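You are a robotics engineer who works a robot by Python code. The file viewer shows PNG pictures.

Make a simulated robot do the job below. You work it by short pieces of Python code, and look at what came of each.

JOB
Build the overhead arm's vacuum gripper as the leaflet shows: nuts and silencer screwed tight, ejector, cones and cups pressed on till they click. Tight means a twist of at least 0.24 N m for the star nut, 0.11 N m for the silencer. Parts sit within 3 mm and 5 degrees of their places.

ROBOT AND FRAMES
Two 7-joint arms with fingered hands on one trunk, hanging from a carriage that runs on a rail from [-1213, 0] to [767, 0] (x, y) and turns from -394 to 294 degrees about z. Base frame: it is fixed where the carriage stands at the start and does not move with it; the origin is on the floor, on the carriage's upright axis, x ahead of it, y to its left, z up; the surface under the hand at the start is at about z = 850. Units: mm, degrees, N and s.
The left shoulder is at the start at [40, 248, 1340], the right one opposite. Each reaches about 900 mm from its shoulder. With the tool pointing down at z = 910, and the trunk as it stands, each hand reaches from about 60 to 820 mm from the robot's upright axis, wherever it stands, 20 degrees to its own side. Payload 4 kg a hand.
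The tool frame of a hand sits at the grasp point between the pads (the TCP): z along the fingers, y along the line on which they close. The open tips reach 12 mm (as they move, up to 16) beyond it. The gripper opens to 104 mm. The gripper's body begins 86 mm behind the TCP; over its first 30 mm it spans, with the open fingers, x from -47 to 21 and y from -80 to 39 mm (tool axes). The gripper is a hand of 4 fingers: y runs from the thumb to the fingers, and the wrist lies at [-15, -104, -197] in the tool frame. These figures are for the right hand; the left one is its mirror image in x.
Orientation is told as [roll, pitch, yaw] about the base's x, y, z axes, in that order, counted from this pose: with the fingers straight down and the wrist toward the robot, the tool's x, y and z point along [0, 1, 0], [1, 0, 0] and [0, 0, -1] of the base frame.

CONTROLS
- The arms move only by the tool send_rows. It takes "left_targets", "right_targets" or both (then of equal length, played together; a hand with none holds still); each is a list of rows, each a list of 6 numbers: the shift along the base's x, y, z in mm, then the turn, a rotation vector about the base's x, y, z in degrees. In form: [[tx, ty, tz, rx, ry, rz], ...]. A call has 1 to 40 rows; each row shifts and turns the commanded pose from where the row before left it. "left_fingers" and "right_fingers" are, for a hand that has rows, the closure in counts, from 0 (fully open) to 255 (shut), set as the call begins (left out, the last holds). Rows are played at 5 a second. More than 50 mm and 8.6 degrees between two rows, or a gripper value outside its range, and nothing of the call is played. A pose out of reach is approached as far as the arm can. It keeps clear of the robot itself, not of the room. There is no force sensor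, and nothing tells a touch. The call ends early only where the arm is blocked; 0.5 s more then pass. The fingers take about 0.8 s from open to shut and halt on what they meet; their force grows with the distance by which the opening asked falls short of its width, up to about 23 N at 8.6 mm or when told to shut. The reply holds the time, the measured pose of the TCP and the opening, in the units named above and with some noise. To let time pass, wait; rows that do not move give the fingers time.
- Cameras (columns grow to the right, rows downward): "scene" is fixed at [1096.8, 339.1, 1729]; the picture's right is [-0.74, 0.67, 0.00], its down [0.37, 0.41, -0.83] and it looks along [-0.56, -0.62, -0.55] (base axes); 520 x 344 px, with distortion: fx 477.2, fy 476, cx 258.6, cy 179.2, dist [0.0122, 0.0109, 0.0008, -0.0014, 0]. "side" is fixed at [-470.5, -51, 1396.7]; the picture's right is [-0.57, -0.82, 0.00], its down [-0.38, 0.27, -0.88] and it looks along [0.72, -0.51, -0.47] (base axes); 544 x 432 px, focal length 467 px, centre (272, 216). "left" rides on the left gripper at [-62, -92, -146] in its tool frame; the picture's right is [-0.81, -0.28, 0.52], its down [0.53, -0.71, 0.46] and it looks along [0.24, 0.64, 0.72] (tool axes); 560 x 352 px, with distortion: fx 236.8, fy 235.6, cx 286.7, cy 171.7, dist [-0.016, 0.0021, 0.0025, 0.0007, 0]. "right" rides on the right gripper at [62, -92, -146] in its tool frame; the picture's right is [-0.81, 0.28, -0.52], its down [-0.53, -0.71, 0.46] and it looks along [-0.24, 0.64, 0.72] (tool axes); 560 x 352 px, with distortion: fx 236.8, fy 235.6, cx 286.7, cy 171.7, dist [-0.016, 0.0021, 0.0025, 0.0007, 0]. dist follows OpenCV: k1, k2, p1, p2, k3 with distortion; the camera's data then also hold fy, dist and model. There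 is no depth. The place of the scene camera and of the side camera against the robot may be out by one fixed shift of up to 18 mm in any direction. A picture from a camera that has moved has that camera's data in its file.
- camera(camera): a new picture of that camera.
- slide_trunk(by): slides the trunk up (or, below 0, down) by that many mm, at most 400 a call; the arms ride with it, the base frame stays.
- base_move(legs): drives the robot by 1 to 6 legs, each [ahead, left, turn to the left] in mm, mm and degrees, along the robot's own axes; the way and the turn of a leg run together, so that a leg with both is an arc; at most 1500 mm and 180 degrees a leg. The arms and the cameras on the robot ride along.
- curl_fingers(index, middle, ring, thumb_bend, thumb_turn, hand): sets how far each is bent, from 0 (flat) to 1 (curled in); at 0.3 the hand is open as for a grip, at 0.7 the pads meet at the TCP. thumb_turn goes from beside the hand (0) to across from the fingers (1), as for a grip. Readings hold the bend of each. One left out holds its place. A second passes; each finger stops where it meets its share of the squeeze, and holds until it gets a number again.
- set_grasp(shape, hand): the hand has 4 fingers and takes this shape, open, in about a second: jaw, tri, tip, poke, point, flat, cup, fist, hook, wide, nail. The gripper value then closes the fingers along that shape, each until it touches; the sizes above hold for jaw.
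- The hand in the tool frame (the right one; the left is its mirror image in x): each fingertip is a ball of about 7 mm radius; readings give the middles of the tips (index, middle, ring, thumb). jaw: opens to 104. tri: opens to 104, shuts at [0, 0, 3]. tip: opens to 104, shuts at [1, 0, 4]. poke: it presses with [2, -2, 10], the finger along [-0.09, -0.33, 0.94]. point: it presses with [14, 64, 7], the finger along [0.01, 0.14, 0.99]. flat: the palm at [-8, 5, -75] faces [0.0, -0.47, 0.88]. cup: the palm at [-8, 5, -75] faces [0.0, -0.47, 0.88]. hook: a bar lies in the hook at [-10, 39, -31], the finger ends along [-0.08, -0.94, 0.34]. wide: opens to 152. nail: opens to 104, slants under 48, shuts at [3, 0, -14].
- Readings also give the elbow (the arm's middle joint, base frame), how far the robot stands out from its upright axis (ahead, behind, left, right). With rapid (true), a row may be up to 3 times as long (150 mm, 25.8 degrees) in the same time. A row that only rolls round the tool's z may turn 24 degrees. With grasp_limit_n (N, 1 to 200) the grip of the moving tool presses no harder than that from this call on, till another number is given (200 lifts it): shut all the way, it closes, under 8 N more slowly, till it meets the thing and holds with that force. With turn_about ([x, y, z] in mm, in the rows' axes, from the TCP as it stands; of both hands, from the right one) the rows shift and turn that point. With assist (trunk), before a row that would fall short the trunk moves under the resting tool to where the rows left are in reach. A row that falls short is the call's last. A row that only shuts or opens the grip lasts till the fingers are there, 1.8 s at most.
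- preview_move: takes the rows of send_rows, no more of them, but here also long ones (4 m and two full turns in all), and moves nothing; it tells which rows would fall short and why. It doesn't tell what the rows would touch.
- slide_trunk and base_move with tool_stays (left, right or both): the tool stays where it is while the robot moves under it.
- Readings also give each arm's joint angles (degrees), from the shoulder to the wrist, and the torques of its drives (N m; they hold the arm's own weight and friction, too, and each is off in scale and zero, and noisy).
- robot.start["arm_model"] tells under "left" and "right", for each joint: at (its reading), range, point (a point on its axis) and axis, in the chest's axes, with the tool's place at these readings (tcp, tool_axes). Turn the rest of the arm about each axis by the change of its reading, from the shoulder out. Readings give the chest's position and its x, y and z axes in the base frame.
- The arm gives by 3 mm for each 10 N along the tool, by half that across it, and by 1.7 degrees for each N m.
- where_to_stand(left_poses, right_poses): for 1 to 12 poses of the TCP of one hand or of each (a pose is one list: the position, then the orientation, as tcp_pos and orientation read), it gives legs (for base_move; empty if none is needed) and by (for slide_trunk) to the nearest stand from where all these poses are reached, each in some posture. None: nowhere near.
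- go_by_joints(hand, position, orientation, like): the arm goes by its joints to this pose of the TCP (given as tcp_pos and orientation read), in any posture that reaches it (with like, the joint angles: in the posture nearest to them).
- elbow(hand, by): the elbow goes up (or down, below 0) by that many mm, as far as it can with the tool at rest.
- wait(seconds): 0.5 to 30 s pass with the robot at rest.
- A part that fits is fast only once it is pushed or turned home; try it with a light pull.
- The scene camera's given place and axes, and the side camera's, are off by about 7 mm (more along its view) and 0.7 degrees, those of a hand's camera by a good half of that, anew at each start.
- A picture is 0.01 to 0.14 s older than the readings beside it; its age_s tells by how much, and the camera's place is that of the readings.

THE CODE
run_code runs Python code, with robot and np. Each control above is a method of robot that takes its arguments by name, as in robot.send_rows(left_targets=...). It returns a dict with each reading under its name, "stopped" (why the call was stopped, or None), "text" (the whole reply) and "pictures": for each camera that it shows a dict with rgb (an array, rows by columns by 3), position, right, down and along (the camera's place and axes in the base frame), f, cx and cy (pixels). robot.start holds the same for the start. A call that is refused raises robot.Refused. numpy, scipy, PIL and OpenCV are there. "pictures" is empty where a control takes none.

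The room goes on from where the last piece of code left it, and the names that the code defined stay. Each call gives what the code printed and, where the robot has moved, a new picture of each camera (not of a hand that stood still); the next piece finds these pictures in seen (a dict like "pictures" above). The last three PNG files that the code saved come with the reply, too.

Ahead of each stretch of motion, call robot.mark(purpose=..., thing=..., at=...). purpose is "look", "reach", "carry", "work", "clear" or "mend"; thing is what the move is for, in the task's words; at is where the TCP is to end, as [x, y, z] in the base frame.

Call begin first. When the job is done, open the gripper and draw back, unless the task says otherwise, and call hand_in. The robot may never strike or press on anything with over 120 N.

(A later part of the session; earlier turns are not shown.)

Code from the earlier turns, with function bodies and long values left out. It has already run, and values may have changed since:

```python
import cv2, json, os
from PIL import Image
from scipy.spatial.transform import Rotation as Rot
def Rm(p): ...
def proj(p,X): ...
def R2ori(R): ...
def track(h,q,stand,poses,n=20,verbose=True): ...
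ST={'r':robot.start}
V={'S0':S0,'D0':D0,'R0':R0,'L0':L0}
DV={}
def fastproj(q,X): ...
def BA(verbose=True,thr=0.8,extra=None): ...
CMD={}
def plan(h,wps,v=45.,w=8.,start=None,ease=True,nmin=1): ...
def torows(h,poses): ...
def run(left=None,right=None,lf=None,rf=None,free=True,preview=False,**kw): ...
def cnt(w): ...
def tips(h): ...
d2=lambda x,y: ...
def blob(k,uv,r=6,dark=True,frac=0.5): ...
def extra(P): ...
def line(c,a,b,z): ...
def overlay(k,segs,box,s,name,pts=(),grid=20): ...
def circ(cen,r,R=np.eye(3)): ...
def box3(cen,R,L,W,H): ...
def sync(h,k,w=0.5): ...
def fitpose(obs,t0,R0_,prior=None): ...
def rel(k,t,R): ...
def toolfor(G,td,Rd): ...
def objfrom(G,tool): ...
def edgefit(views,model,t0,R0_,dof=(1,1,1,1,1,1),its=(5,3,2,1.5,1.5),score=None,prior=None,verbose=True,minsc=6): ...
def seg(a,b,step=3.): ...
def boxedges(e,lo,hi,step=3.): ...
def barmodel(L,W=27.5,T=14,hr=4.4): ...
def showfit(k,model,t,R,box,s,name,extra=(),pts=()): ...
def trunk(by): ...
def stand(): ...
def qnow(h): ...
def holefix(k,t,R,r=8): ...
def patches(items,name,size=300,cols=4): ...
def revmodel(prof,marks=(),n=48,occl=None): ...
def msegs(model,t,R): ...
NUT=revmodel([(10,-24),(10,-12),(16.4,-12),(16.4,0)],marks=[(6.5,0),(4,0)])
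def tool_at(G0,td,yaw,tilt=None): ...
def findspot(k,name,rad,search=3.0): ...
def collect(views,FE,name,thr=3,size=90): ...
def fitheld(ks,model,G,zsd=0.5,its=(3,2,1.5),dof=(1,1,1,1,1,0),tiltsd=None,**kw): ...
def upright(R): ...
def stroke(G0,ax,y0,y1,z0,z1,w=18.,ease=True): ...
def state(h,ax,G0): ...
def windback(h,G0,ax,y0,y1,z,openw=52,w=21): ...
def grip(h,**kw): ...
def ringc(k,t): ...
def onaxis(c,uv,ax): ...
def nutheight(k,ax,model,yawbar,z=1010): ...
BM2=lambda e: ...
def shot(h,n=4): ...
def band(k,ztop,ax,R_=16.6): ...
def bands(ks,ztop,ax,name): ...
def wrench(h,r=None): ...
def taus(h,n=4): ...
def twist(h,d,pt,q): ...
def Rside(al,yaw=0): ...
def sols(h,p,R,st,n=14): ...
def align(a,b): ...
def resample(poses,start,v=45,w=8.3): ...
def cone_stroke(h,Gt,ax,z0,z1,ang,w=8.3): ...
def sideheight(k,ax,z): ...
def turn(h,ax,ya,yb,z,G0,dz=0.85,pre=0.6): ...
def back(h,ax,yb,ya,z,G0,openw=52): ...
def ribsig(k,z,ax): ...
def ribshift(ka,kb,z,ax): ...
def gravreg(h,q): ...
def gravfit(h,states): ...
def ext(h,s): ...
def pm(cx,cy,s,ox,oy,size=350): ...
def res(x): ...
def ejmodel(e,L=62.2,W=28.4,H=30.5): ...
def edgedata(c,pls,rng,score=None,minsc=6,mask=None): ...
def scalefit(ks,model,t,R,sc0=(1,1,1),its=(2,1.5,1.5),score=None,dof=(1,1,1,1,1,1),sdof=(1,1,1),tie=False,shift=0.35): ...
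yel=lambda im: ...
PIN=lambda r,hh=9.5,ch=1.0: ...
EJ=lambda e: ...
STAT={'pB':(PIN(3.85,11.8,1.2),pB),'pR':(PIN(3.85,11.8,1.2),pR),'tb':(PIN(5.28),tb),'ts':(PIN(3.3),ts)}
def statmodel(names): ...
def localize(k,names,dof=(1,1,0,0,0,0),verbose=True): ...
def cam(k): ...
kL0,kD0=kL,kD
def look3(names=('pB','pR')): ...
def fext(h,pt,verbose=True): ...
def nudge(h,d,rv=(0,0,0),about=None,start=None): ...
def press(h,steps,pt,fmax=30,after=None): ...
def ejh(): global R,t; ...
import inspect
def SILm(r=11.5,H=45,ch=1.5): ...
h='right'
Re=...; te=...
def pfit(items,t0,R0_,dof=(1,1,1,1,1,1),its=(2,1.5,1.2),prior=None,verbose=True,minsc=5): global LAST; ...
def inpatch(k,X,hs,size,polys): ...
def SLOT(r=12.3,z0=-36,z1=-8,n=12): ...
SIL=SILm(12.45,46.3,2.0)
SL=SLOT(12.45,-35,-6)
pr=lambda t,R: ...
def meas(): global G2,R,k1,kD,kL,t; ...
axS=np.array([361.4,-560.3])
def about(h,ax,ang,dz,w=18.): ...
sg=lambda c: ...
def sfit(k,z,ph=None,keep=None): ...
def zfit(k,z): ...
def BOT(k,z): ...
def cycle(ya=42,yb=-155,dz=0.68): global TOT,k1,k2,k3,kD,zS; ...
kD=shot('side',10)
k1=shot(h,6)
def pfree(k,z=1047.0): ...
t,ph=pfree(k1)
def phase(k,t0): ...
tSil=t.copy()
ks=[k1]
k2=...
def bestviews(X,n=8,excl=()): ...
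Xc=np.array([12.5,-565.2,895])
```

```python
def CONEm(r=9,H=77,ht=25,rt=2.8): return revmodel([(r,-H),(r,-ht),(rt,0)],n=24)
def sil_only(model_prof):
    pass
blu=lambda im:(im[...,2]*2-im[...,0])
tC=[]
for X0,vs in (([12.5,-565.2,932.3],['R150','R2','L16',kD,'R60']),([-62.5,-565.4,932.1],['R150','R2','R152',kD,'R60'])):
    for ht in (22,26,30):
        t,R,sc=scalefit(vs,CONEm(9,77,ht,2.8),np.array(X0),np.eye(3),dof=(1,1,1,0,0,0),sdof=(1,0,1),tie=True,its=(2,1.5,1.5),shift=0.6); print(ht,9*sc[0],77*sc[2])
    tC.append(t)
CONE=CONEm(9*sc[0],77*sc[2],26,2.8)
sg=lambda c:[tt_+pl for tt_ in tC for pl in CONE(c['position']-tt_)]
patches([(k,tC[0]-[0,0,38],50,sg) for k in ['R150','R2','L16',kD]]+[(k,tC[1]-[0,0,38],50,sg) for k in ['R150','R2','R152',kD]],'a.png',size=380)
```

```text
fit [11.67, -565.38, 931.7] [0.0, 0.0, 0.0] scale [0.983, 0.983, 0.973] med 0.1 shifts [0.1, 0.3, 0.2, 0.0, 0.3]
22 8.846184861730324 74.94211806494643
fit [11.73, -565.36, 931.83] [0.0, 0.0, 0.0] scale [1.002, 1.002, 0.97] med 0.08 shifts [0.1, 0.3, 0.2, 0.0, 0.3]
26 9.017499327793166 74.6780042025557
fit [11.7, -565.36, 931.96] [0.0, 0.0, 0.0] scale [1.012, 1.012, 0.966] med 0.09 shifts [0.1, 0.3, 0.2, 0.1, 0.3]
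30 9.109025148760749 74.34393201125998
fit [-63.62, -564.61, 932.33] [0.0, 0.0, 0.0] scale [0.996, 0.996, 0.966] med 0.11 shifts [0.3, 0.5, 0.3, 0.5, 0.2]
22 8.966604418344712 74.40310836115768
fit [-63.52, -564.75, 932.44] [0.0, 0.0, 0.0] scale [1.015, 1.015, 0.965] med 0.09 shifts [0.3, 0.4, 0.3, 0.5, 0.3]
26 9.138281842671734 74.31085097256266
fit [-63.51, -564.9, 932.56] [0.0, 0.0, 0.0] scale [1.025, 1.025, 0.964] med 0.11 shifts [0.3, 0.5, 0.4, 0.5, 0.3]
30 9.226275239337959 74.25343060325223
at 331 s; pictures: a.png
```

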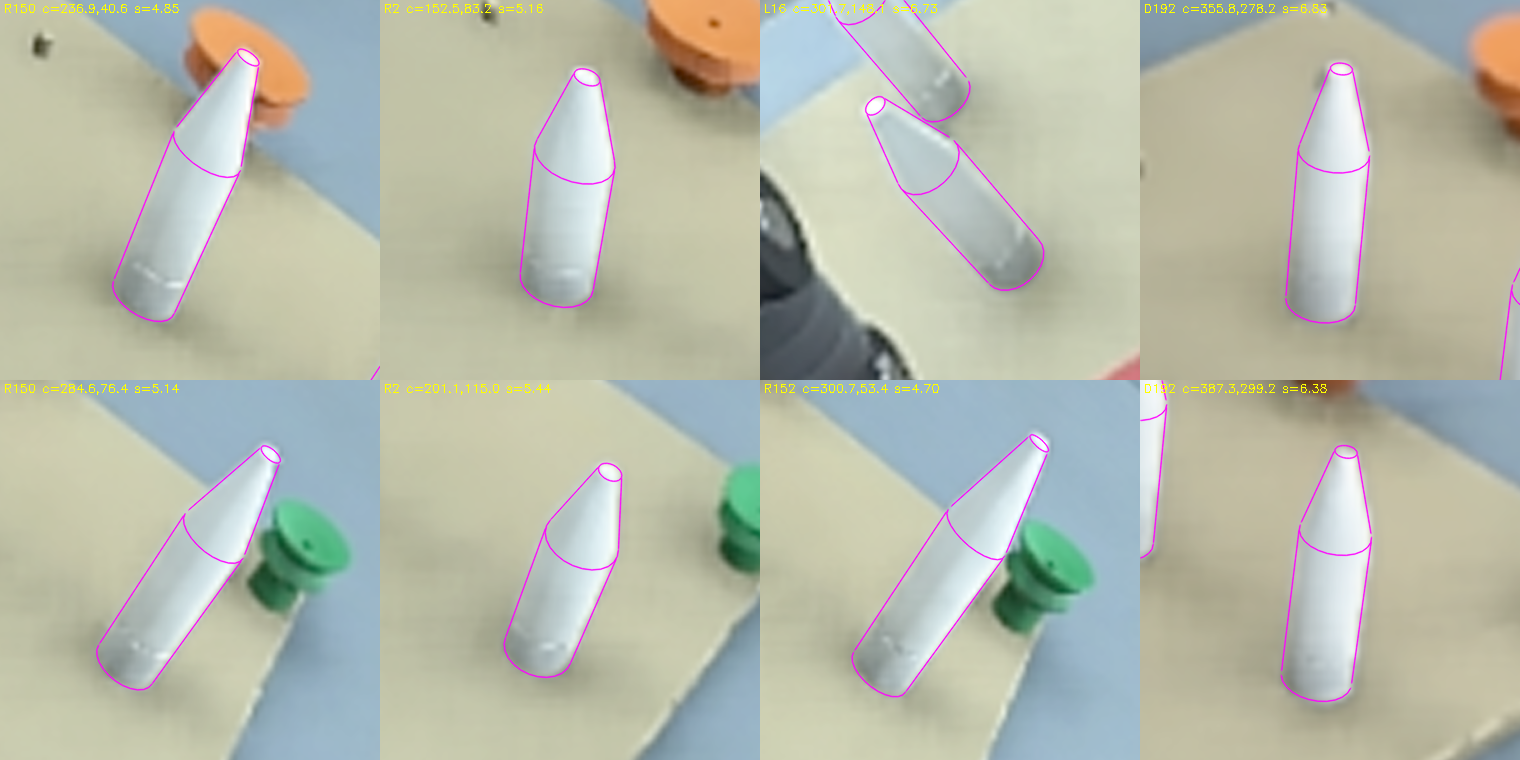

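```python
CONE=CONEm(9.05,74.5,26,2.8); HC=74.5
tC=[np.array([11.7,-565.4,932.0]),np.array([-63.5,-564.8,932.0])]
G0=np.array([0.3,-1.0,-36.0])
pg,Rg=tool_at(G0,tC[0],-70); print(pg)
p,Rc=CMD[h]
a=nudge(h,[0,0,0],[0,0,3],about=[*axS,0]); b=nudge(h,[0,0,1],[0,0,6],about=[*axS,0])
wps=[(b[0]+[0,0,25],[0,0,-104]),([345,-561,1085],[0,0,-98]),([220,-562,1082],[0,0,-88]),([70,-565,1035],[0,0,-75]),(pg+[2,0,85],Rg),(pg+[0,0,58],Rg)]
q=track(h,qnow(h),stand(),wps+[(pg,Rg),(pg+[0,0,60],Rg),([200,-540,1105],[0,0,-55]),([400,-555,1105],[0,0,-42]),([463,-560,1007],[0,0,-40])])
robot.mark(purpose='clear',thing='silencer',at=[345,-561,1085])
run(right=[a,b]+plan(h,wps[:2],v=25,start=b),rf=cnt(42)) if False else None
ps=[a,b]+plan(h,wps,v=42,start=b); print(len(ps)); print(np.array([x[0] for x in ps]).round(0).tolist())
```

```text
[  11.8 -566.4  896. ]
[ 360.6 -561.6 1058. ] [   0.    0. -104.] err 0.0 [ 73.  10. -83.  88.  36. -94.  90.] elbow [  33.4 -355.4 1243.7]
[345, -561, 1085] [  0.   0. -98.] err 0.0 [ 77.  14. -84.  94.  40. -91.  85.] elbow [   5.8 -358.4 1266.1]
[220, -562, 1082] [  0.   0. -88.] err 0.0 [ 70.  37. -76. 109.  41. -82.  68.] elbow [-116.6 -308.2 1249.2]
[70, -565, 1035] [  0.   0. -75.] err 0.0 [ 51.  59. -60. 110.  49. -61.  37.] elbow [-208.3 -206.4 1228.6]
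[  13.8 -566.4  981. ] [  0.   0. -70.] err 0.0 [ 38.  61. -51. 104.  54. -52.  20.] elbow [-217.9 -172.6 1208.7]
[  11.8 -566.4  954. ] [  0.   0. -70.] err 0.0 [ 33.  58. -47. 101.  52. -50.  18.] elbow [-210.3 -167.9 1189.9]
[  11.8 -566.4  896. ] [  0.   0. -70.] err 0.0 [ 28.  54. -46.  95.  48. -45.  15.] elbow [-193.9 -164.2 1161.3]
[  11.8 -566.4  956. ] [  0.   0. -70.] err 0.0 [ 31.  58. -45. 101.  51. -51.  17.] elbow [-208.3 -166.  1184.8]
[200, -540, 1105] [  0.   0. -55.] err 0.0 [ 60.  45. -61. 112.  57. -70.  26.] elbow [-156.7 -268.3 1227.2]
[400, -555, 1105] [  0.   0. -42.] err 0.0 [ 72.  16. -74.  90.  58. -66.  24.] elbow [  -4.9 -351.8 1247.4]
[463, -560, 1007] [  0.   0. -40.] err 0.0 [ 62.   4. -74.  74.  49. -59.  19.] elbow [  63.2 -336.4 1194.5]
15
[[360.0, -562.0, 1032.0], [361.0, -562.0, 1033.0], [361.0, -562.0, 1052.0], [344.0, -561.0, 1085.0], [313.0, -561.0, 1085.0], [271.0, -561.0, 1084.0], [229.0, -562.0, 1082.0], [191.0, -562.0, 1079.0], [153.0, -563.0, 1070.0], [116.0, -564.0, 1057.0], [81.0, -565.0, 1041.0], [48.0, -566.0, 1022.0], [18.0, -566.0, 993.0], [12.0, -566.0, 968.0], [12.0, -566.0, 954.0]]
at 331 s; pictures: none, as the robot has not moved
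```

```python
robot.mark(purpose='clear',thing='silencer',at=[352,-561,1075])
run(right=[a,b]+plan(h,[(b[0]+[0,0,22],[0,0,-104]),([352,-561,1075],[0,0,-100])],v=22,start=b),rf=cnt(42))
k1=shot(h,6); localize(k1,('pB','pR')); kE=k1
robot.mark(purpose='reach',thing='cone',at=pg.tolist())
run(right=plan(h,[([310,-561,1084],[0,0,-96])]+wps[2:],v=45))
k1=shot(h,6); kD=shot('side',8); V[kD]['shift']=V[kD0]['shift']
t1,_=edgefit([cam(k1)],CONE,tC[0],np.eye(3),dof=(1,1,0,0,0,0),its=(4,2,1.5)); print(rel(k1,t1,np.eye(3))[0])
patches([(k,tC[0]-[0,0,30],60,(lambda c:[t1+pl for pl in CONE(c['position']-t1)])) for k in [k1,kD]]+[(kE,[365,-560,1015],50,[])],'b.png',size=480,cols=3)
```

```text
right at [ 350.4 -560.5 1075.4] [0.0, -0.1, -100.2] err [-1.6  0.5  0.4] [-0.1, 0.02, -0.2] w 44.0 q [85, 13, -95, 92, 48, -86, 94] rows 6 t 333.0
R199 camera shift [1.11, -0.64, -0.0]
right at [  12.8 -565.9  953.5] [-0.1, -0.1, -69.7] err [ 1.   0.5 -0.5] [-0.13, 0.06, 0.3] w 44.0 q [77, 64, -103, 101, 56, -34, 36] rows 11 t 335.7
fit [12.81, -565.59, 932.0] [0.0, 0.0, 0.0] n 144 med 0.18 sd [0.04, 0.08]
[ 0.2 -0.9 21.4]
at 336 s; pictures: scene, right, side, b.png
```

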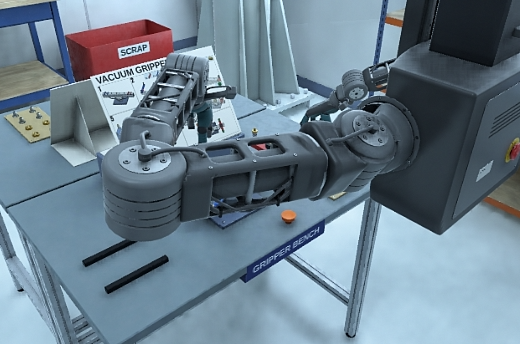

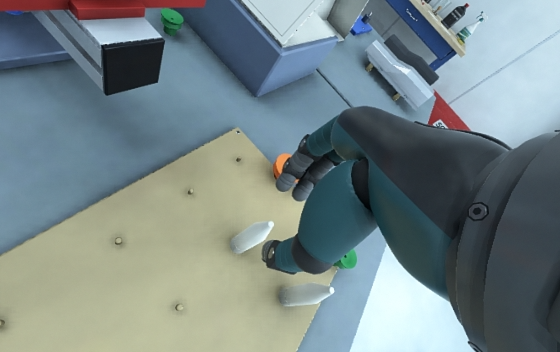

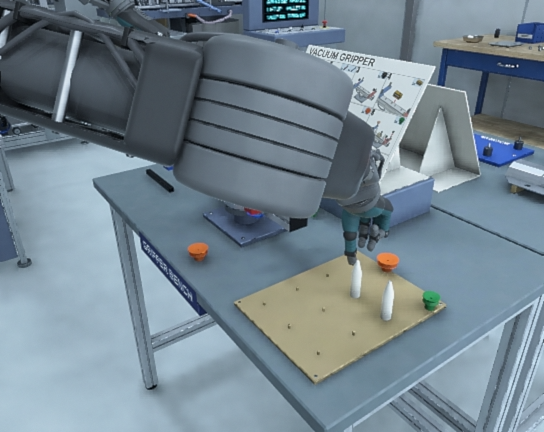

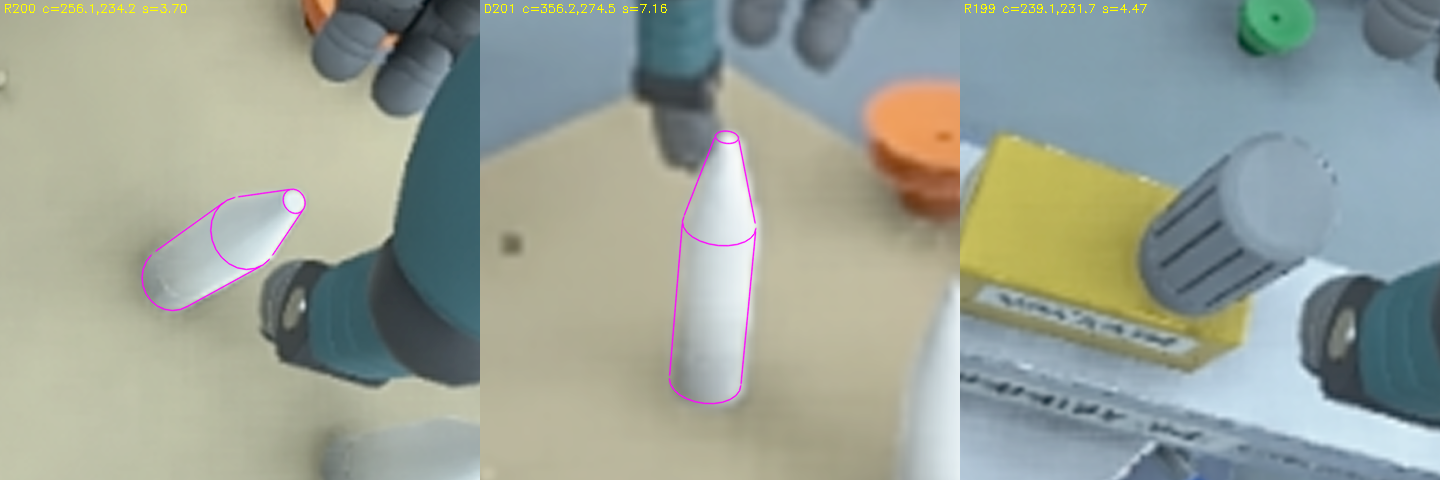

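```python
G0=np.array([0.3,-1.0,-41.0]); sync(h,k1,0.8)
pg,Rg=tool_at(G0,t1,-70)
robot.mark(purpose='reach',thing='cone',at=pg.tolist())
run(right=plan(h,[(pg+[0,0,35],Rg),(pg,Rg)],v=20))
k2=shot(h,4)
t2,_=edgefit([cam(k2)],CONE,t1,np.eye(3),dof=(1,1,0,0,0,0),its=(3,2,1.5)); g=rel(k2,t2,np.eye(3))[0]; print(g)
if np.linalg.norm(g[:2]-G0[:2])<1.6:
    grip(h); print(ST['r']['right_fingertips'])
k3=shot(h,6); kD=shot('side',8); V[kD]['shift']=V[kD0]['shift']
patches([(k,tC[0]-[0,0,35],50,(lambda c:[t2+pl for pl in CONE(c['position']-t2)])) for k in [k2,k3,kD]],'b.png',size=480,cols=3)
```

```text
right at [  11.5 -565.4  890.2] [-0.1, 0.0, -69.9] err [-1.4  1.2 -0.8] [-0.03, 0.09, 0.1] w 44.0 q [69, 60, -103, 94, 49, -28, 40] rows 5 t 337.4
fit [11.81, -565.19, 932.0] [0.0, 0.0, 0.0] n 104 med 0.2 sd [0.04, 0.11]
[  0.5  -0.6 -41.1]
right at [  11.4 -565.3  890.3] [-0.1, 0.0, -69.9] err [-1.5  1.3 -0.7] [-0.03, 0.09, 0.1] w 10.3 q [69, 60, -103, 94, 49, -28, 40] rows 1 t 339.5
[[8.2, 9.9, 3.7], [-9.0, 9.3, 3.4], [-25.1, -6.6, -56.5], [0.4, -15.0, 2.2]]
at 340 s; pictures: scene, right, side, b.png
```

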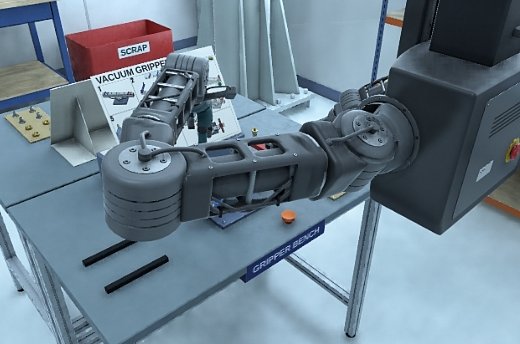

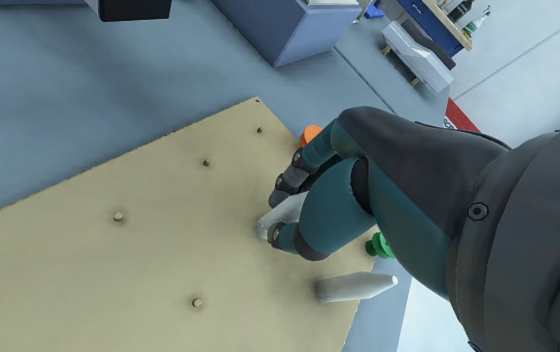

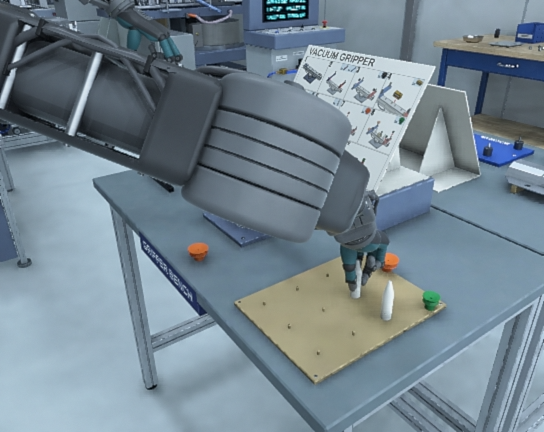

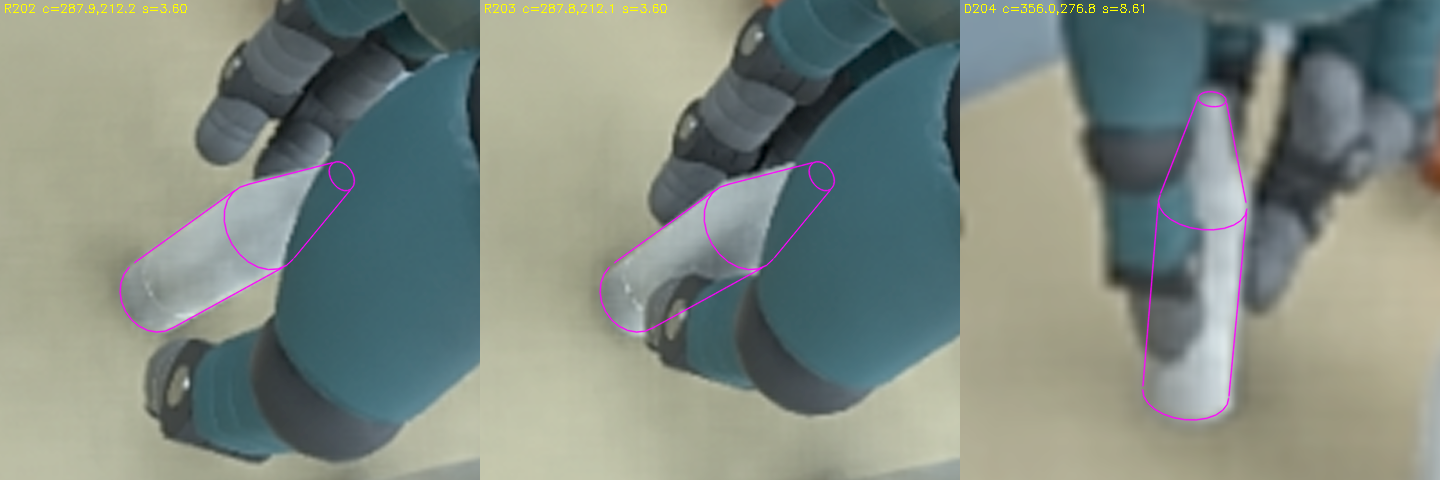

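```python
Gc=(np.array([0.3,-1.0,-41.1]),np.diag([1.,-1,-1])); pB=STAT['pB'][1]; pR=STAT['pR'][1]
p,Rc=CMD[h]
pt,Rt=tool_at(Gc[0],pB+[0,0,HC+5],-42)
robot.mark(purpose='carry',thing='cone',at=pt.tolist())
up=[(p+[0,0,z],Rc) for z in (3,9,19)]
ps=up+plan(h,[(p+[4,0,55],Rc),([60,-562,1010],[0,0,-66]),([160,-556,1080],[0,0,-58]),([300,-552,1102],[0,0,-49]),([415,-556,1096],[0,0,-43]),(pt+[-2,0,35],Rt),(pt,Rt)],v=44,start=up[-1])
print(len(ps)); run(right=ps); print(ST['r']['right_fingertips'])
STAT['sil']=(SIL,np.array([361.2,-560.4,1047.0]))
k1=shot(h,6); kD=shot('side',10); kL=shot('left',8); V[kD]['shift']=V[kD0]['shift']; localize(kL,('pB','pR')); print(k1,kD,kL)
t,R=objfrom(Gc,cam(k1)['tool']); print(t)
sg=lambda c:[t+pl@R.T for pl in CONE(R.T@(c['position']-t))]+[STAT[n][1]+pl for n in ('pB','pR','sil') for pl in STAT[n][0](c['position']-STAT[n][1])]
X=pB+[0,0,25]
patches([(k,X,55,sg) for k in [k1,kD,kL]]+[(k,X,55,[]) for k in [k1,kD,kL]],'b.png',size=480,cols=3)
```

```text
18
right at [ 463.6 -561.7 1019.6] [0.0, 0.0, -42.1] err [ 0.1 -0.5  0.6] [0.0, 0.0, -0.1] w 7.5 q [82, 5, -98, 75, 64, -46, 34] rows 18 t 343.6
[[8.2, 9.9, 3.7], [-9.1, 6.9, 4.3], [-24.9, -3.9, -66.2], [0.6, -14.7, 2.2]]
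L207 camera shift [1.41, 0.08, -0.0]
R205 D206 L207
[ 462.1 -559.6 1060.7]
at 344 s; pictures: scene, right, side, b.png
```

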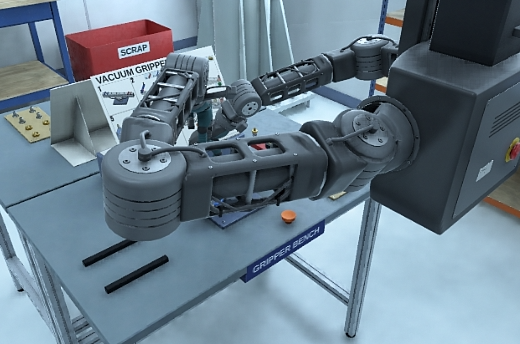

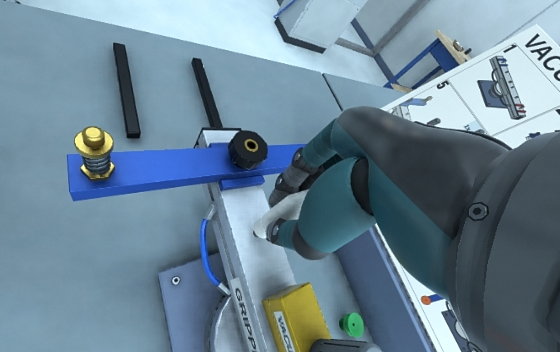

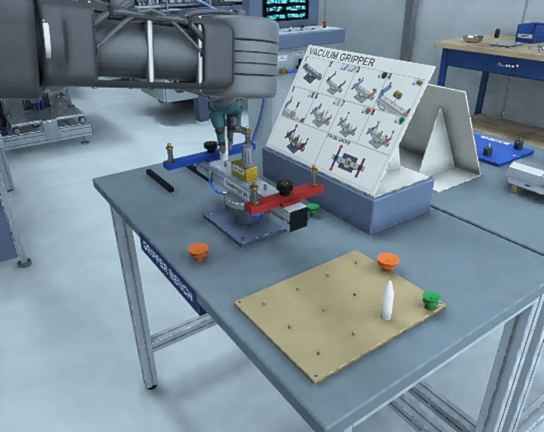

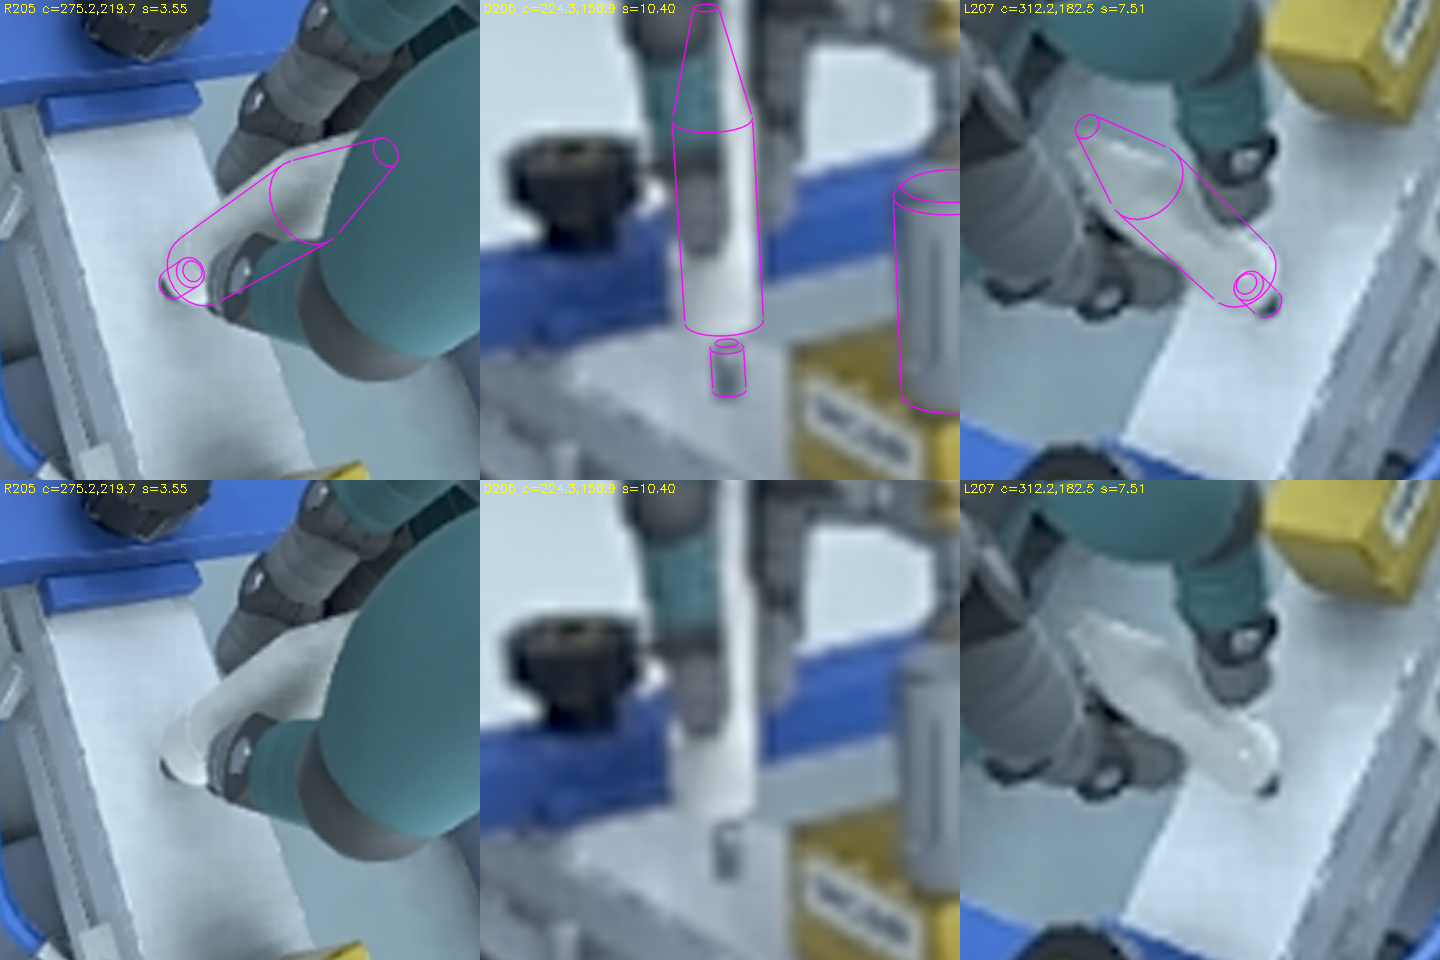

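```python
def fixed(model,t,R=np.eye(3)): return lambda e:[t+pl@R.T for pl in model(R.T@(e-t))]
EJs=fixed(EJ,te,Re); 
def loc2(k,items,dof=(1,1,0,0,0,0),its=(2.5,1.5,1.2),verbose=True):
    DV.pop(k,None); V[k].pop('shift',None)
    t,_=pfit([(k,m,'edge',keep,sc_) for m,keep,sc_ in items],np.zeros(3),np.eye(3),dof=dof,its=its,verbose=False); V[k]['shift']=-t
    if verbose: print(k,'camera shift',(-t).round(2).tolist(),[len(g[2][0]) for g in LAST])
for k in (k1,kL,'L149','L169'):
    s0=V[k].get('shift'); print(k,s0); loc2(k,[(EJs,None,yel)])
    if k in('L149','L169'): V[k]['shift']=s0
Image.fromarray(cv2.resize(V[kL]['rgb'],None,fx=2.5,fy=2.5,interpolation=cv2.INTER_CUBIC)).save('a.png')
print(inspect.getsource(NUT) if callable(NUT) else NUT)
```

```text
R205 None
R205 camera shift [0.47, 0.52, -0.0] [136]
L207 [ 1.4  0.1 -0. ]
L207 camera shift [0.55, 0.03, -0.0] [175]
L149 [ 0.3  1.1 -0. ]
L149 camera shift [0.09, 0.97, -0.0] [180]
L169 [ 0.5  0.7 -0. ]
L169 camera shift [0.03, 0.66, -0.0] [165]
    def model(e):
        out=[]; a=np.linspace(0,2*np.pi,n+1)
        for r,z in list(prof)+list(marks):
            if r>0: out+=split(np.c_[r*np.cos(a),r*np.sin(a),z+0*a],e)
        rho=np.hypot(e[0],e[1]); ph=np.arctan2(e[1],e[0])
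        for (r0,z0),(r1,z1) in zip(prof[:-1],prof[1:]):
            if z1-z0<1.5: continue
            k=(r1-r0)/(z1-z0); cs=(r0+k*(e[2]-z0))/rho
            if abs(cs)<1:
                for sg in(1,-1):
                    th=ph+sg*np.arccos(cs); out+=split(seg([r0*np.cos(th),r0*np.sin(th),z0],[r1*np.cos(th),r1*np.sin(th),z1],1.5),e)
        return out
at 344 s; pictures: a.png
```

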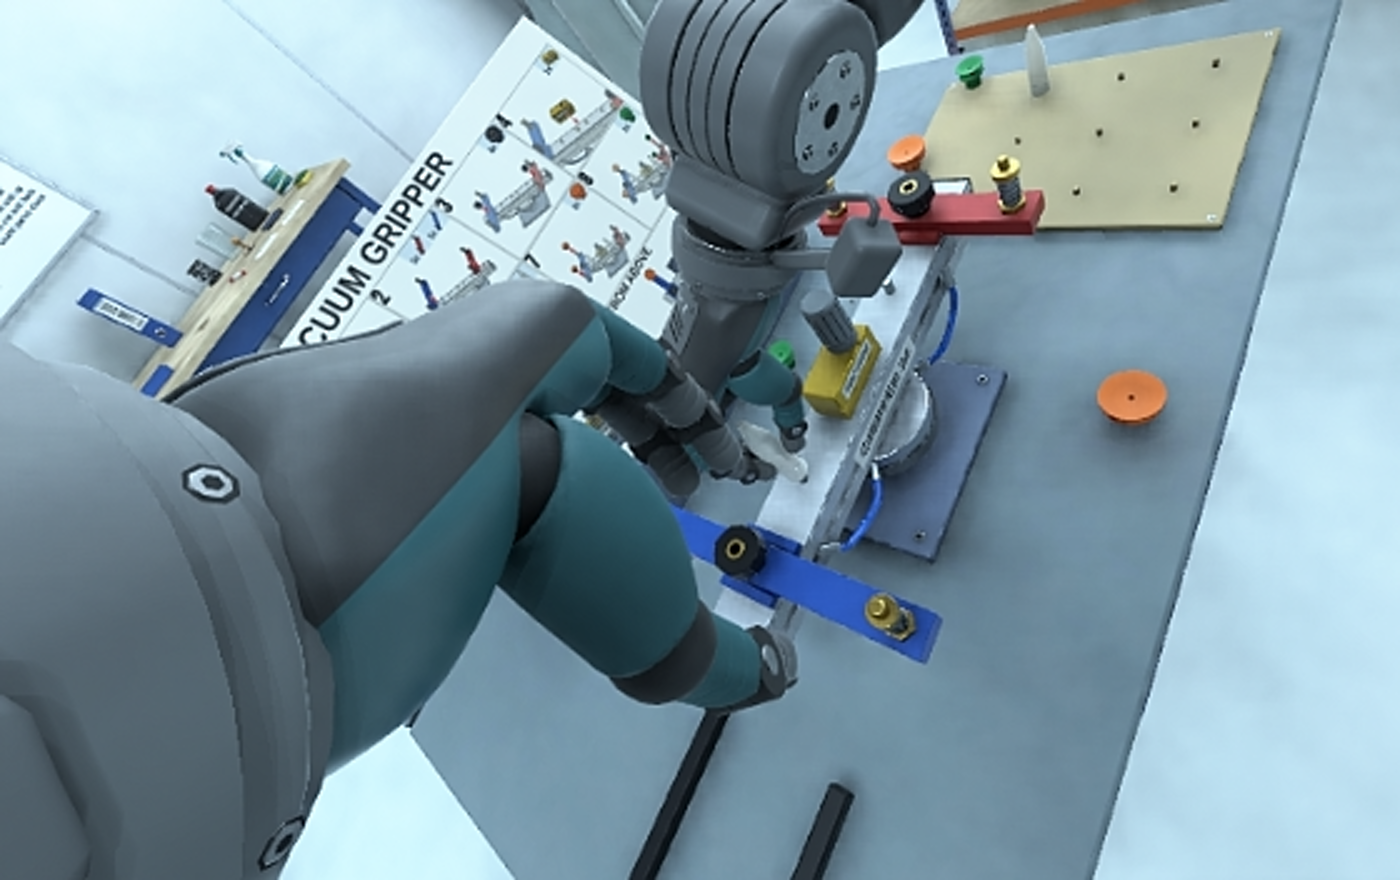

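```python
V[kL]['shift']=V[kL]['shift']+np.array([0.3,0.1,0])
def outline(model):
    "only the outer outline of a turned part: drop the inner circles that run across its face"
    return model
def CONEo(e,r=9.05,H=74.5,ht=26,rt=2.8):
    rho=np.hypot(e[0],e[1]); ph=np.arctan2(e[1],e[0]); out=[]
    P=lambda r_,th,z:[r_*np.cos(th),r_*np.sin(th),z]
    a=np.arccos(r/rho)
    for sgn in (1,-1): out.append(seg(P(r,ph+sgn*a,-H),P(r,ph+sgn*a,-ht),1.5))
    th=np.linspace(ph-a,ph+a,20); out.append(np.c_[r*np.cos(th),r*np.sin(th),-H+0*th])
    k=(rt-r)/ht; cs=(r+k*(e[2]+ht))/rho
    if abs(cs)<1:
        b=np.arccos(cs)
        for sgn in (1,-1): out.append(seg(P(r,ph+sgn*b,-ht),P(rt,ph+sgn*b,0),1.5))
        th=np.linspace(ph+b,ph+2*np.pi-b,8); out.append(np.c_[rt*np.cos(th),rt*np.sin(th),0*th])
    return out
kR_=inpatch(k1,X,55,480,[[(150,250),(280,130),(345,120),(340,150),(290,180),(190,262),(160,275)],[(178,290),(203,290),(203,312),(178,312)]])
kD_=inpatch(kD,X,55,480,[[(170,262),(290,262),(290,345),(170,345)],[(255,110),(290,110),(290,262),(255,262)]])
kL_=inpatch(kL,X,55,480,[[(95,140),(130,125),(200,135),(320,230),(330,290),(290,290),(260,315),(95,175)]])
tt,Rt=cam(k1)['tool']; pr=lambda t,R:np.repeat(np.array([((Rt.T@(t-tt))[2]-Gc[0][2])/0.8*2]),16)/4
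t0,R0c=objfrom(Gc,(tt,Rt))
for items in ([(k1,CONEo,'edge',kR_,None),(kD,CONEo,'edge',kD_,None)],[(kD,CONEo,'edge',kD_,None),(kL,CONEo,'edge',kL_,None)],[(k1,CONEo,'edge',kR_,None),(kD,CONEo,'edge',kD_,None),(kL,CONEo,'edge',kL_,None)]):
    t,R=pfit(items,t0+[3,2,0],R0c,dof=(1,1,1,1,1,0),prior=pr,its=(3,2,1.5,1.2)); G2=rel(k1,t,R); print('   bottom',t-HC*R[:,2],'in tool',G2[0],np.degrees(G2[1][:2,2]))
sg=lambda c:[t+pl@R.T for pl in CONEo(R.T@(c['position']-t))]+[STAT[n][1]+pl for n in ('pB','pR','sil') for pl in STAT[n][0](c['position']-STAT[n][1])]
patches([(k,X,42,sg) for k in [k1,kD,kL]]+[(k,X,42,[]) for k in [k1,kD,kL]],'b.png',size=480,cols=3)
```

```text
fit [465.92, -562.45, 1060.51] [4.3, -1.2, 47.8] n [56, 62] med 0.19 sd [0.16, 0.57, 0.13, 0.51, 0.18]
   bottom [ 462.9 -557.5  986.2] in tool [  0.1   3.7 -40.9] [-1.2  4.2]
fit [464.61, -562.4, 1060.55] [3.5, -1.9, 47.8] n [61, 100] med 0.14 sd [0.18, 0.36, 0.12, 0.38, 0.22]
   bottom [ 462.8 -557.5  986.2] in tool [ -0.8   2.7 -40.9] [-1.8  3.5]
fit [465.52, -560.77, 1060.68] [3.2, -0.4, 47.8] n [56, 62, 104] med 0.24 sd [0.09, 0.25, 0.11, 0.25, 0.12]
   bottom [ 462.8 -557.7  986.3] in tool [  1.    2.3 -41.1] [-0.3  3.1]
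at 344 s; pictures: b.png
```

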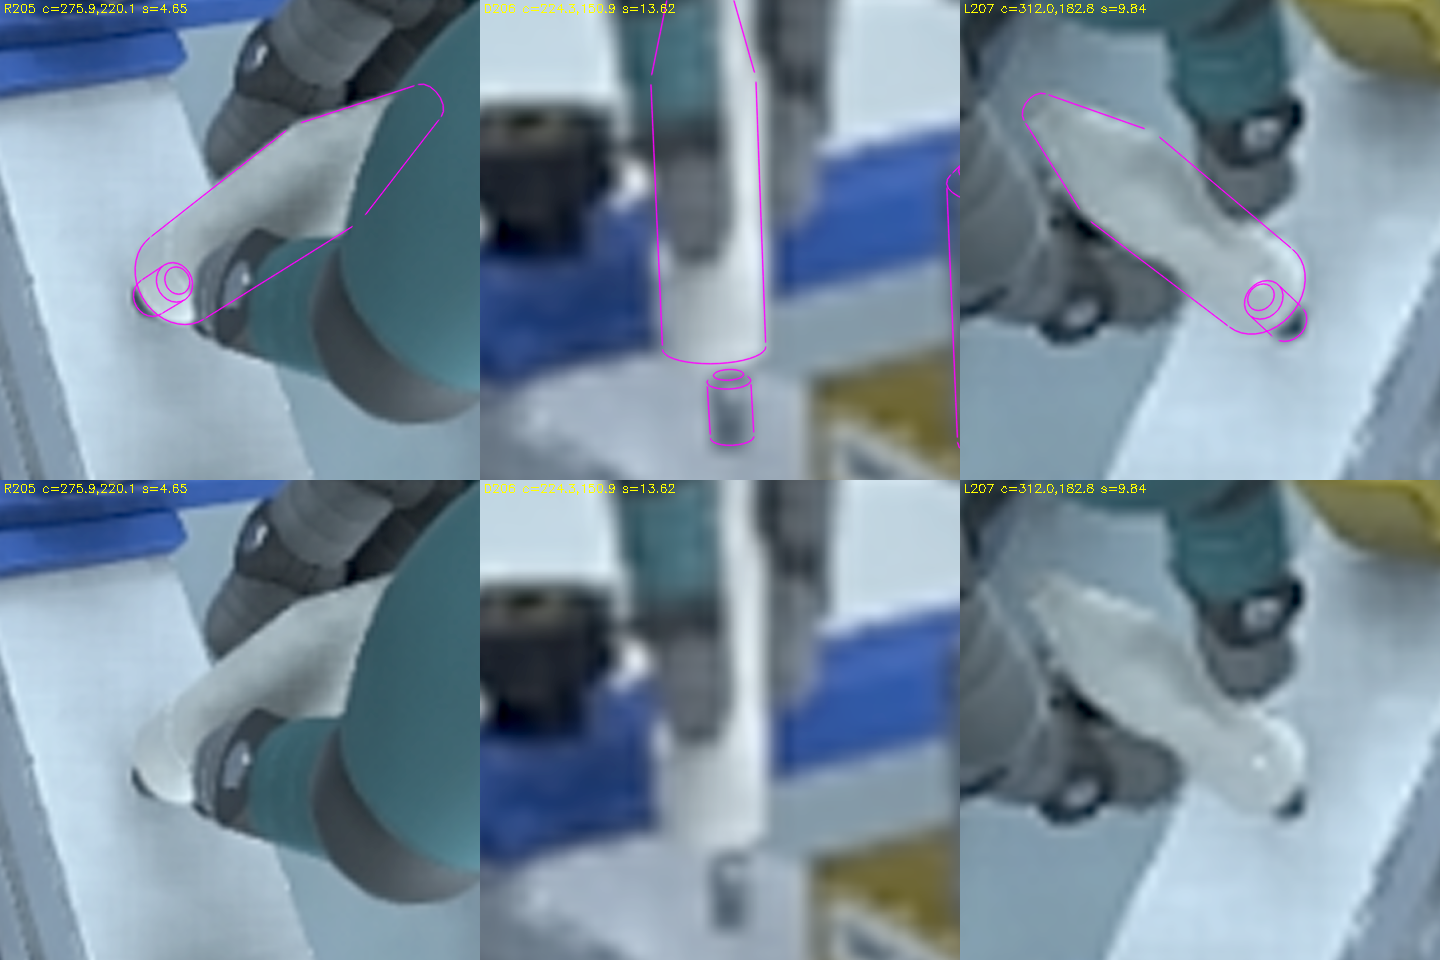

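```python
Gc=G2; sync(h,k1,0.7)
pt,Rt=toolfor(Gc,pB+[0,0,HC+2.3],upright(R)); print(pt,R2ori(Rt))
robot.mark(purpose='carry',thing='cone',at=pt.tolist())
run(right=plan(h,[(pt,Rt)],v=3,w=1.5,nmin=2))
def relkeep(k,keep,t_old,k_old):
    "carry a mask along with the part"
    return keep
def cmeas(pin,keepR,keepD,keepL,ref,show=True):
    """keep*: masks made for the part at pose ref=(t,R) in pictures (kR0,kD0,kL0); they ride with the part"""
    global k1,kD,kL,t,R,G2
    k1=shot(h,6); kD=shot('side',10); kL=shot('left',8); V[kD]['shift']=V[kD0]['shift']
    loc2(k1,LOCR); loc2(kL,[(EJs,None,yel)]); V[kL]['shift']=V[kL]['shift']+np.array([0.3,0.1,0])
    tt,Rt=cam(k1)['tool']; pr=lambda t,R:np.repeat(np.array([((Rt.T@(t-tt))[2]-Gc[0][2])/0.8*2]),16)/4
    t0,R0c=objfrom(Gc,(tt,Rt)); items=[]
    for k,k_old,keep in zip((k1,kD,kL),ref[2],(keepR,keepD,keepL)):
        if keep is None: continue
        d=proj(cam(k_old),ref[0]-45*ref[1][:,2])[0]-proj(cam(k),t0-45*R0c[:,2])[0]; items.append((k,CONEo,'edge',(lambda uv,d=d,keep=keep:keep(uv+d)),None))
    t,R=pfit(items,t0,R0c,dof=(1,1,1,1,1,0),prior=pr,its=(2,1.5,1.2)); G2=rel(k1,t,R); print('   bottom',t-HC*R[:,2],'in tool',G2[0],np.degrees(G2[1][:2,2]))
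    sg=lambda c:[t+pl@R.T for pl in CONEo(R.T@(c['position']-t))]+[STAT[n][1]+pl for n in ('pB','pR') for pl in STAT[n][0](c['position']-STAT[n][1])]
    X=pin+[0,0,20]
    if show: patches([(k,X,42,sg) for k in [k1,kD,kL]]+[(k,X,42,[]) for k in [k1,kD,kL]],'b.png',size=480,cols=3)
LOCR=[(EJs,None,yel)]; ref=(t.copy(),R.copy(),(k1,kD,kL))
cmeas(pB,kR_,kD_,kL_,ref); fext(h,pB); print(ST['r']['right_fingertips'])
```

```text
[ 462.1 -561.2 1016.3] [ -0.3  -3.1 -42.2]
right at [ 460.9 -561.8 1017.3] [-0.3, -3.0, -42.2] err [-1.2 -0.6  1. ] [0.08, 0.09, -0.03] w 7.4 q [81, 7, -99, 78, 59, -44, 37] rows 4 t 344.9
R208 camera shift [0.8, 1.45, -0.0] [130]
L210 camera shift [0.44, -0.01, -0.0] [164]
fit [462.01, -558.61, 1058.38] [-0.6, -0.3, 47.7] n [56, 63, 96] med 0.24 sd [0.1, 0.3, 0.11, 0.29, 0.12]
   bottom [ 462.9 -558.9  983.9] in tool [  1.    1.4 -41.1] [-0.5  2.3]
  hand pushes with [-0.1  0.6  0.5] twist 0.02
[[9.9, 10.8, 4.6], [-7.6, 8.6, 4.1], [-24.9, -3.9, -66.2], [0.8, -14.9, 3.2]]
at 345 s; pictures: scene, right, side, b.png
```

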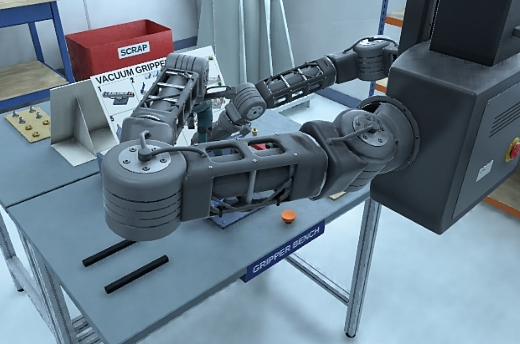

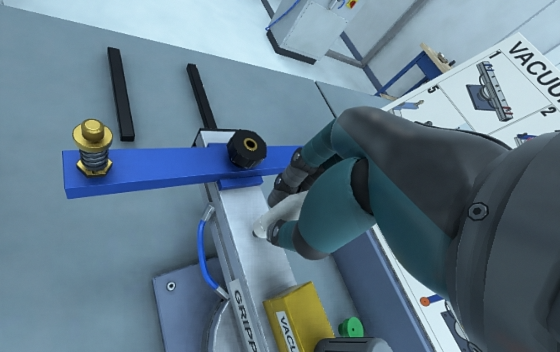

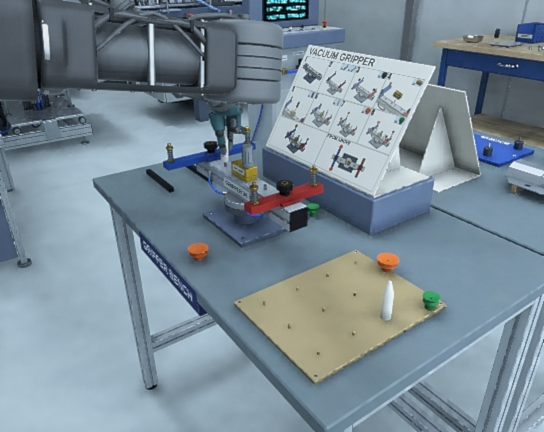

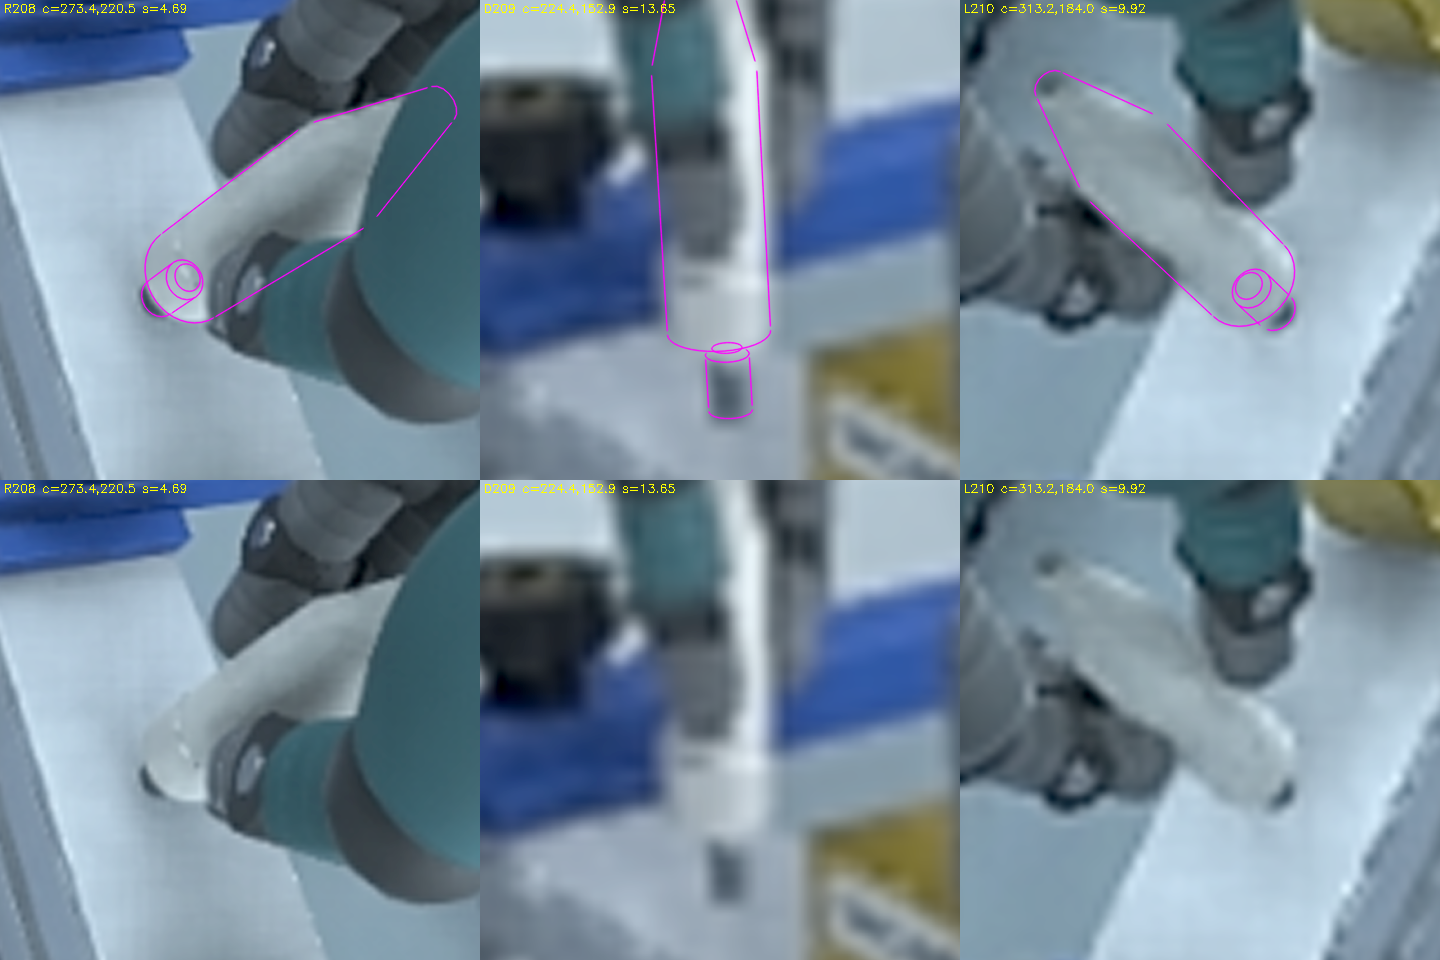

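```python
Gc=G2; p,Rc=CMD[h]; d=np.array([0.1,-1.4,0])
robot.mark(purpose='carry',thing='cone',at=(p+d+[0,0,-15]).tolist())
run(right=[(p+d+[0,0,z],Rc) for z in (-1,-3.5,-6.5)]); w=fext(h,pB); print(ST['r']['right_fingertips'])
if w[2]>-4: press(h,[4],pB,fmax=5)
cmeas(pB,kR_,kD_,kL_,ref)
```

```text
right at [ 461.7 -562.7 1010.9] [-0.2, -3.0, -42.2] err [-0.5 -0.1  1.1] [0.15, 0.02, -0.02] w 7.5 q [80, 7, -99, 77, 59, -43, 37] rows 3 t 345.9
  hand pushes with [0.2 0.2 0.2] twist 0.17
[[9.9, 10.8, 4.6], [-7.6, 8.6, 4.1], [-24.9, -3.9, -66.2], [0.8, -14.9, 3.2]]
right at [ 461.8 -563.4 1006.2] [-0.2, -3.0, -42.2] err [-0.4 -0.8  0.4] [0.15, 0.02, -0.02] w 7.5 q [80, 7, -99, 76, 59, -43, 37] rows 2 t 346.7
  hand pushes with [ 1.2 -0.7 -1.1] twist 0.01
  tips [[9.9, 10.8, 4.6], [-7.6, 8.6, 4.1], [-24.9, -3.9, -66.2], [0.8, -14.9, 3.2]]
R211 camera shift [0.54, 1.2, -0.0] [129]
L213 camera shift [0.37, 0.01, -0.0] [156]
fit [461.98, -561.83, 1047.32] [0.5, -1.6, 47.8] n [54, 53, 100] med 0.3 sd [0.1, 0.3, 0.11, 0.3, 0.14]
   bottom [ 462.9 -559.9  972.9] in tool [  0.1   2.3 -41. ] [-1.8  3.5]
at 347 s; pictures: scene, right, side, b.png
```

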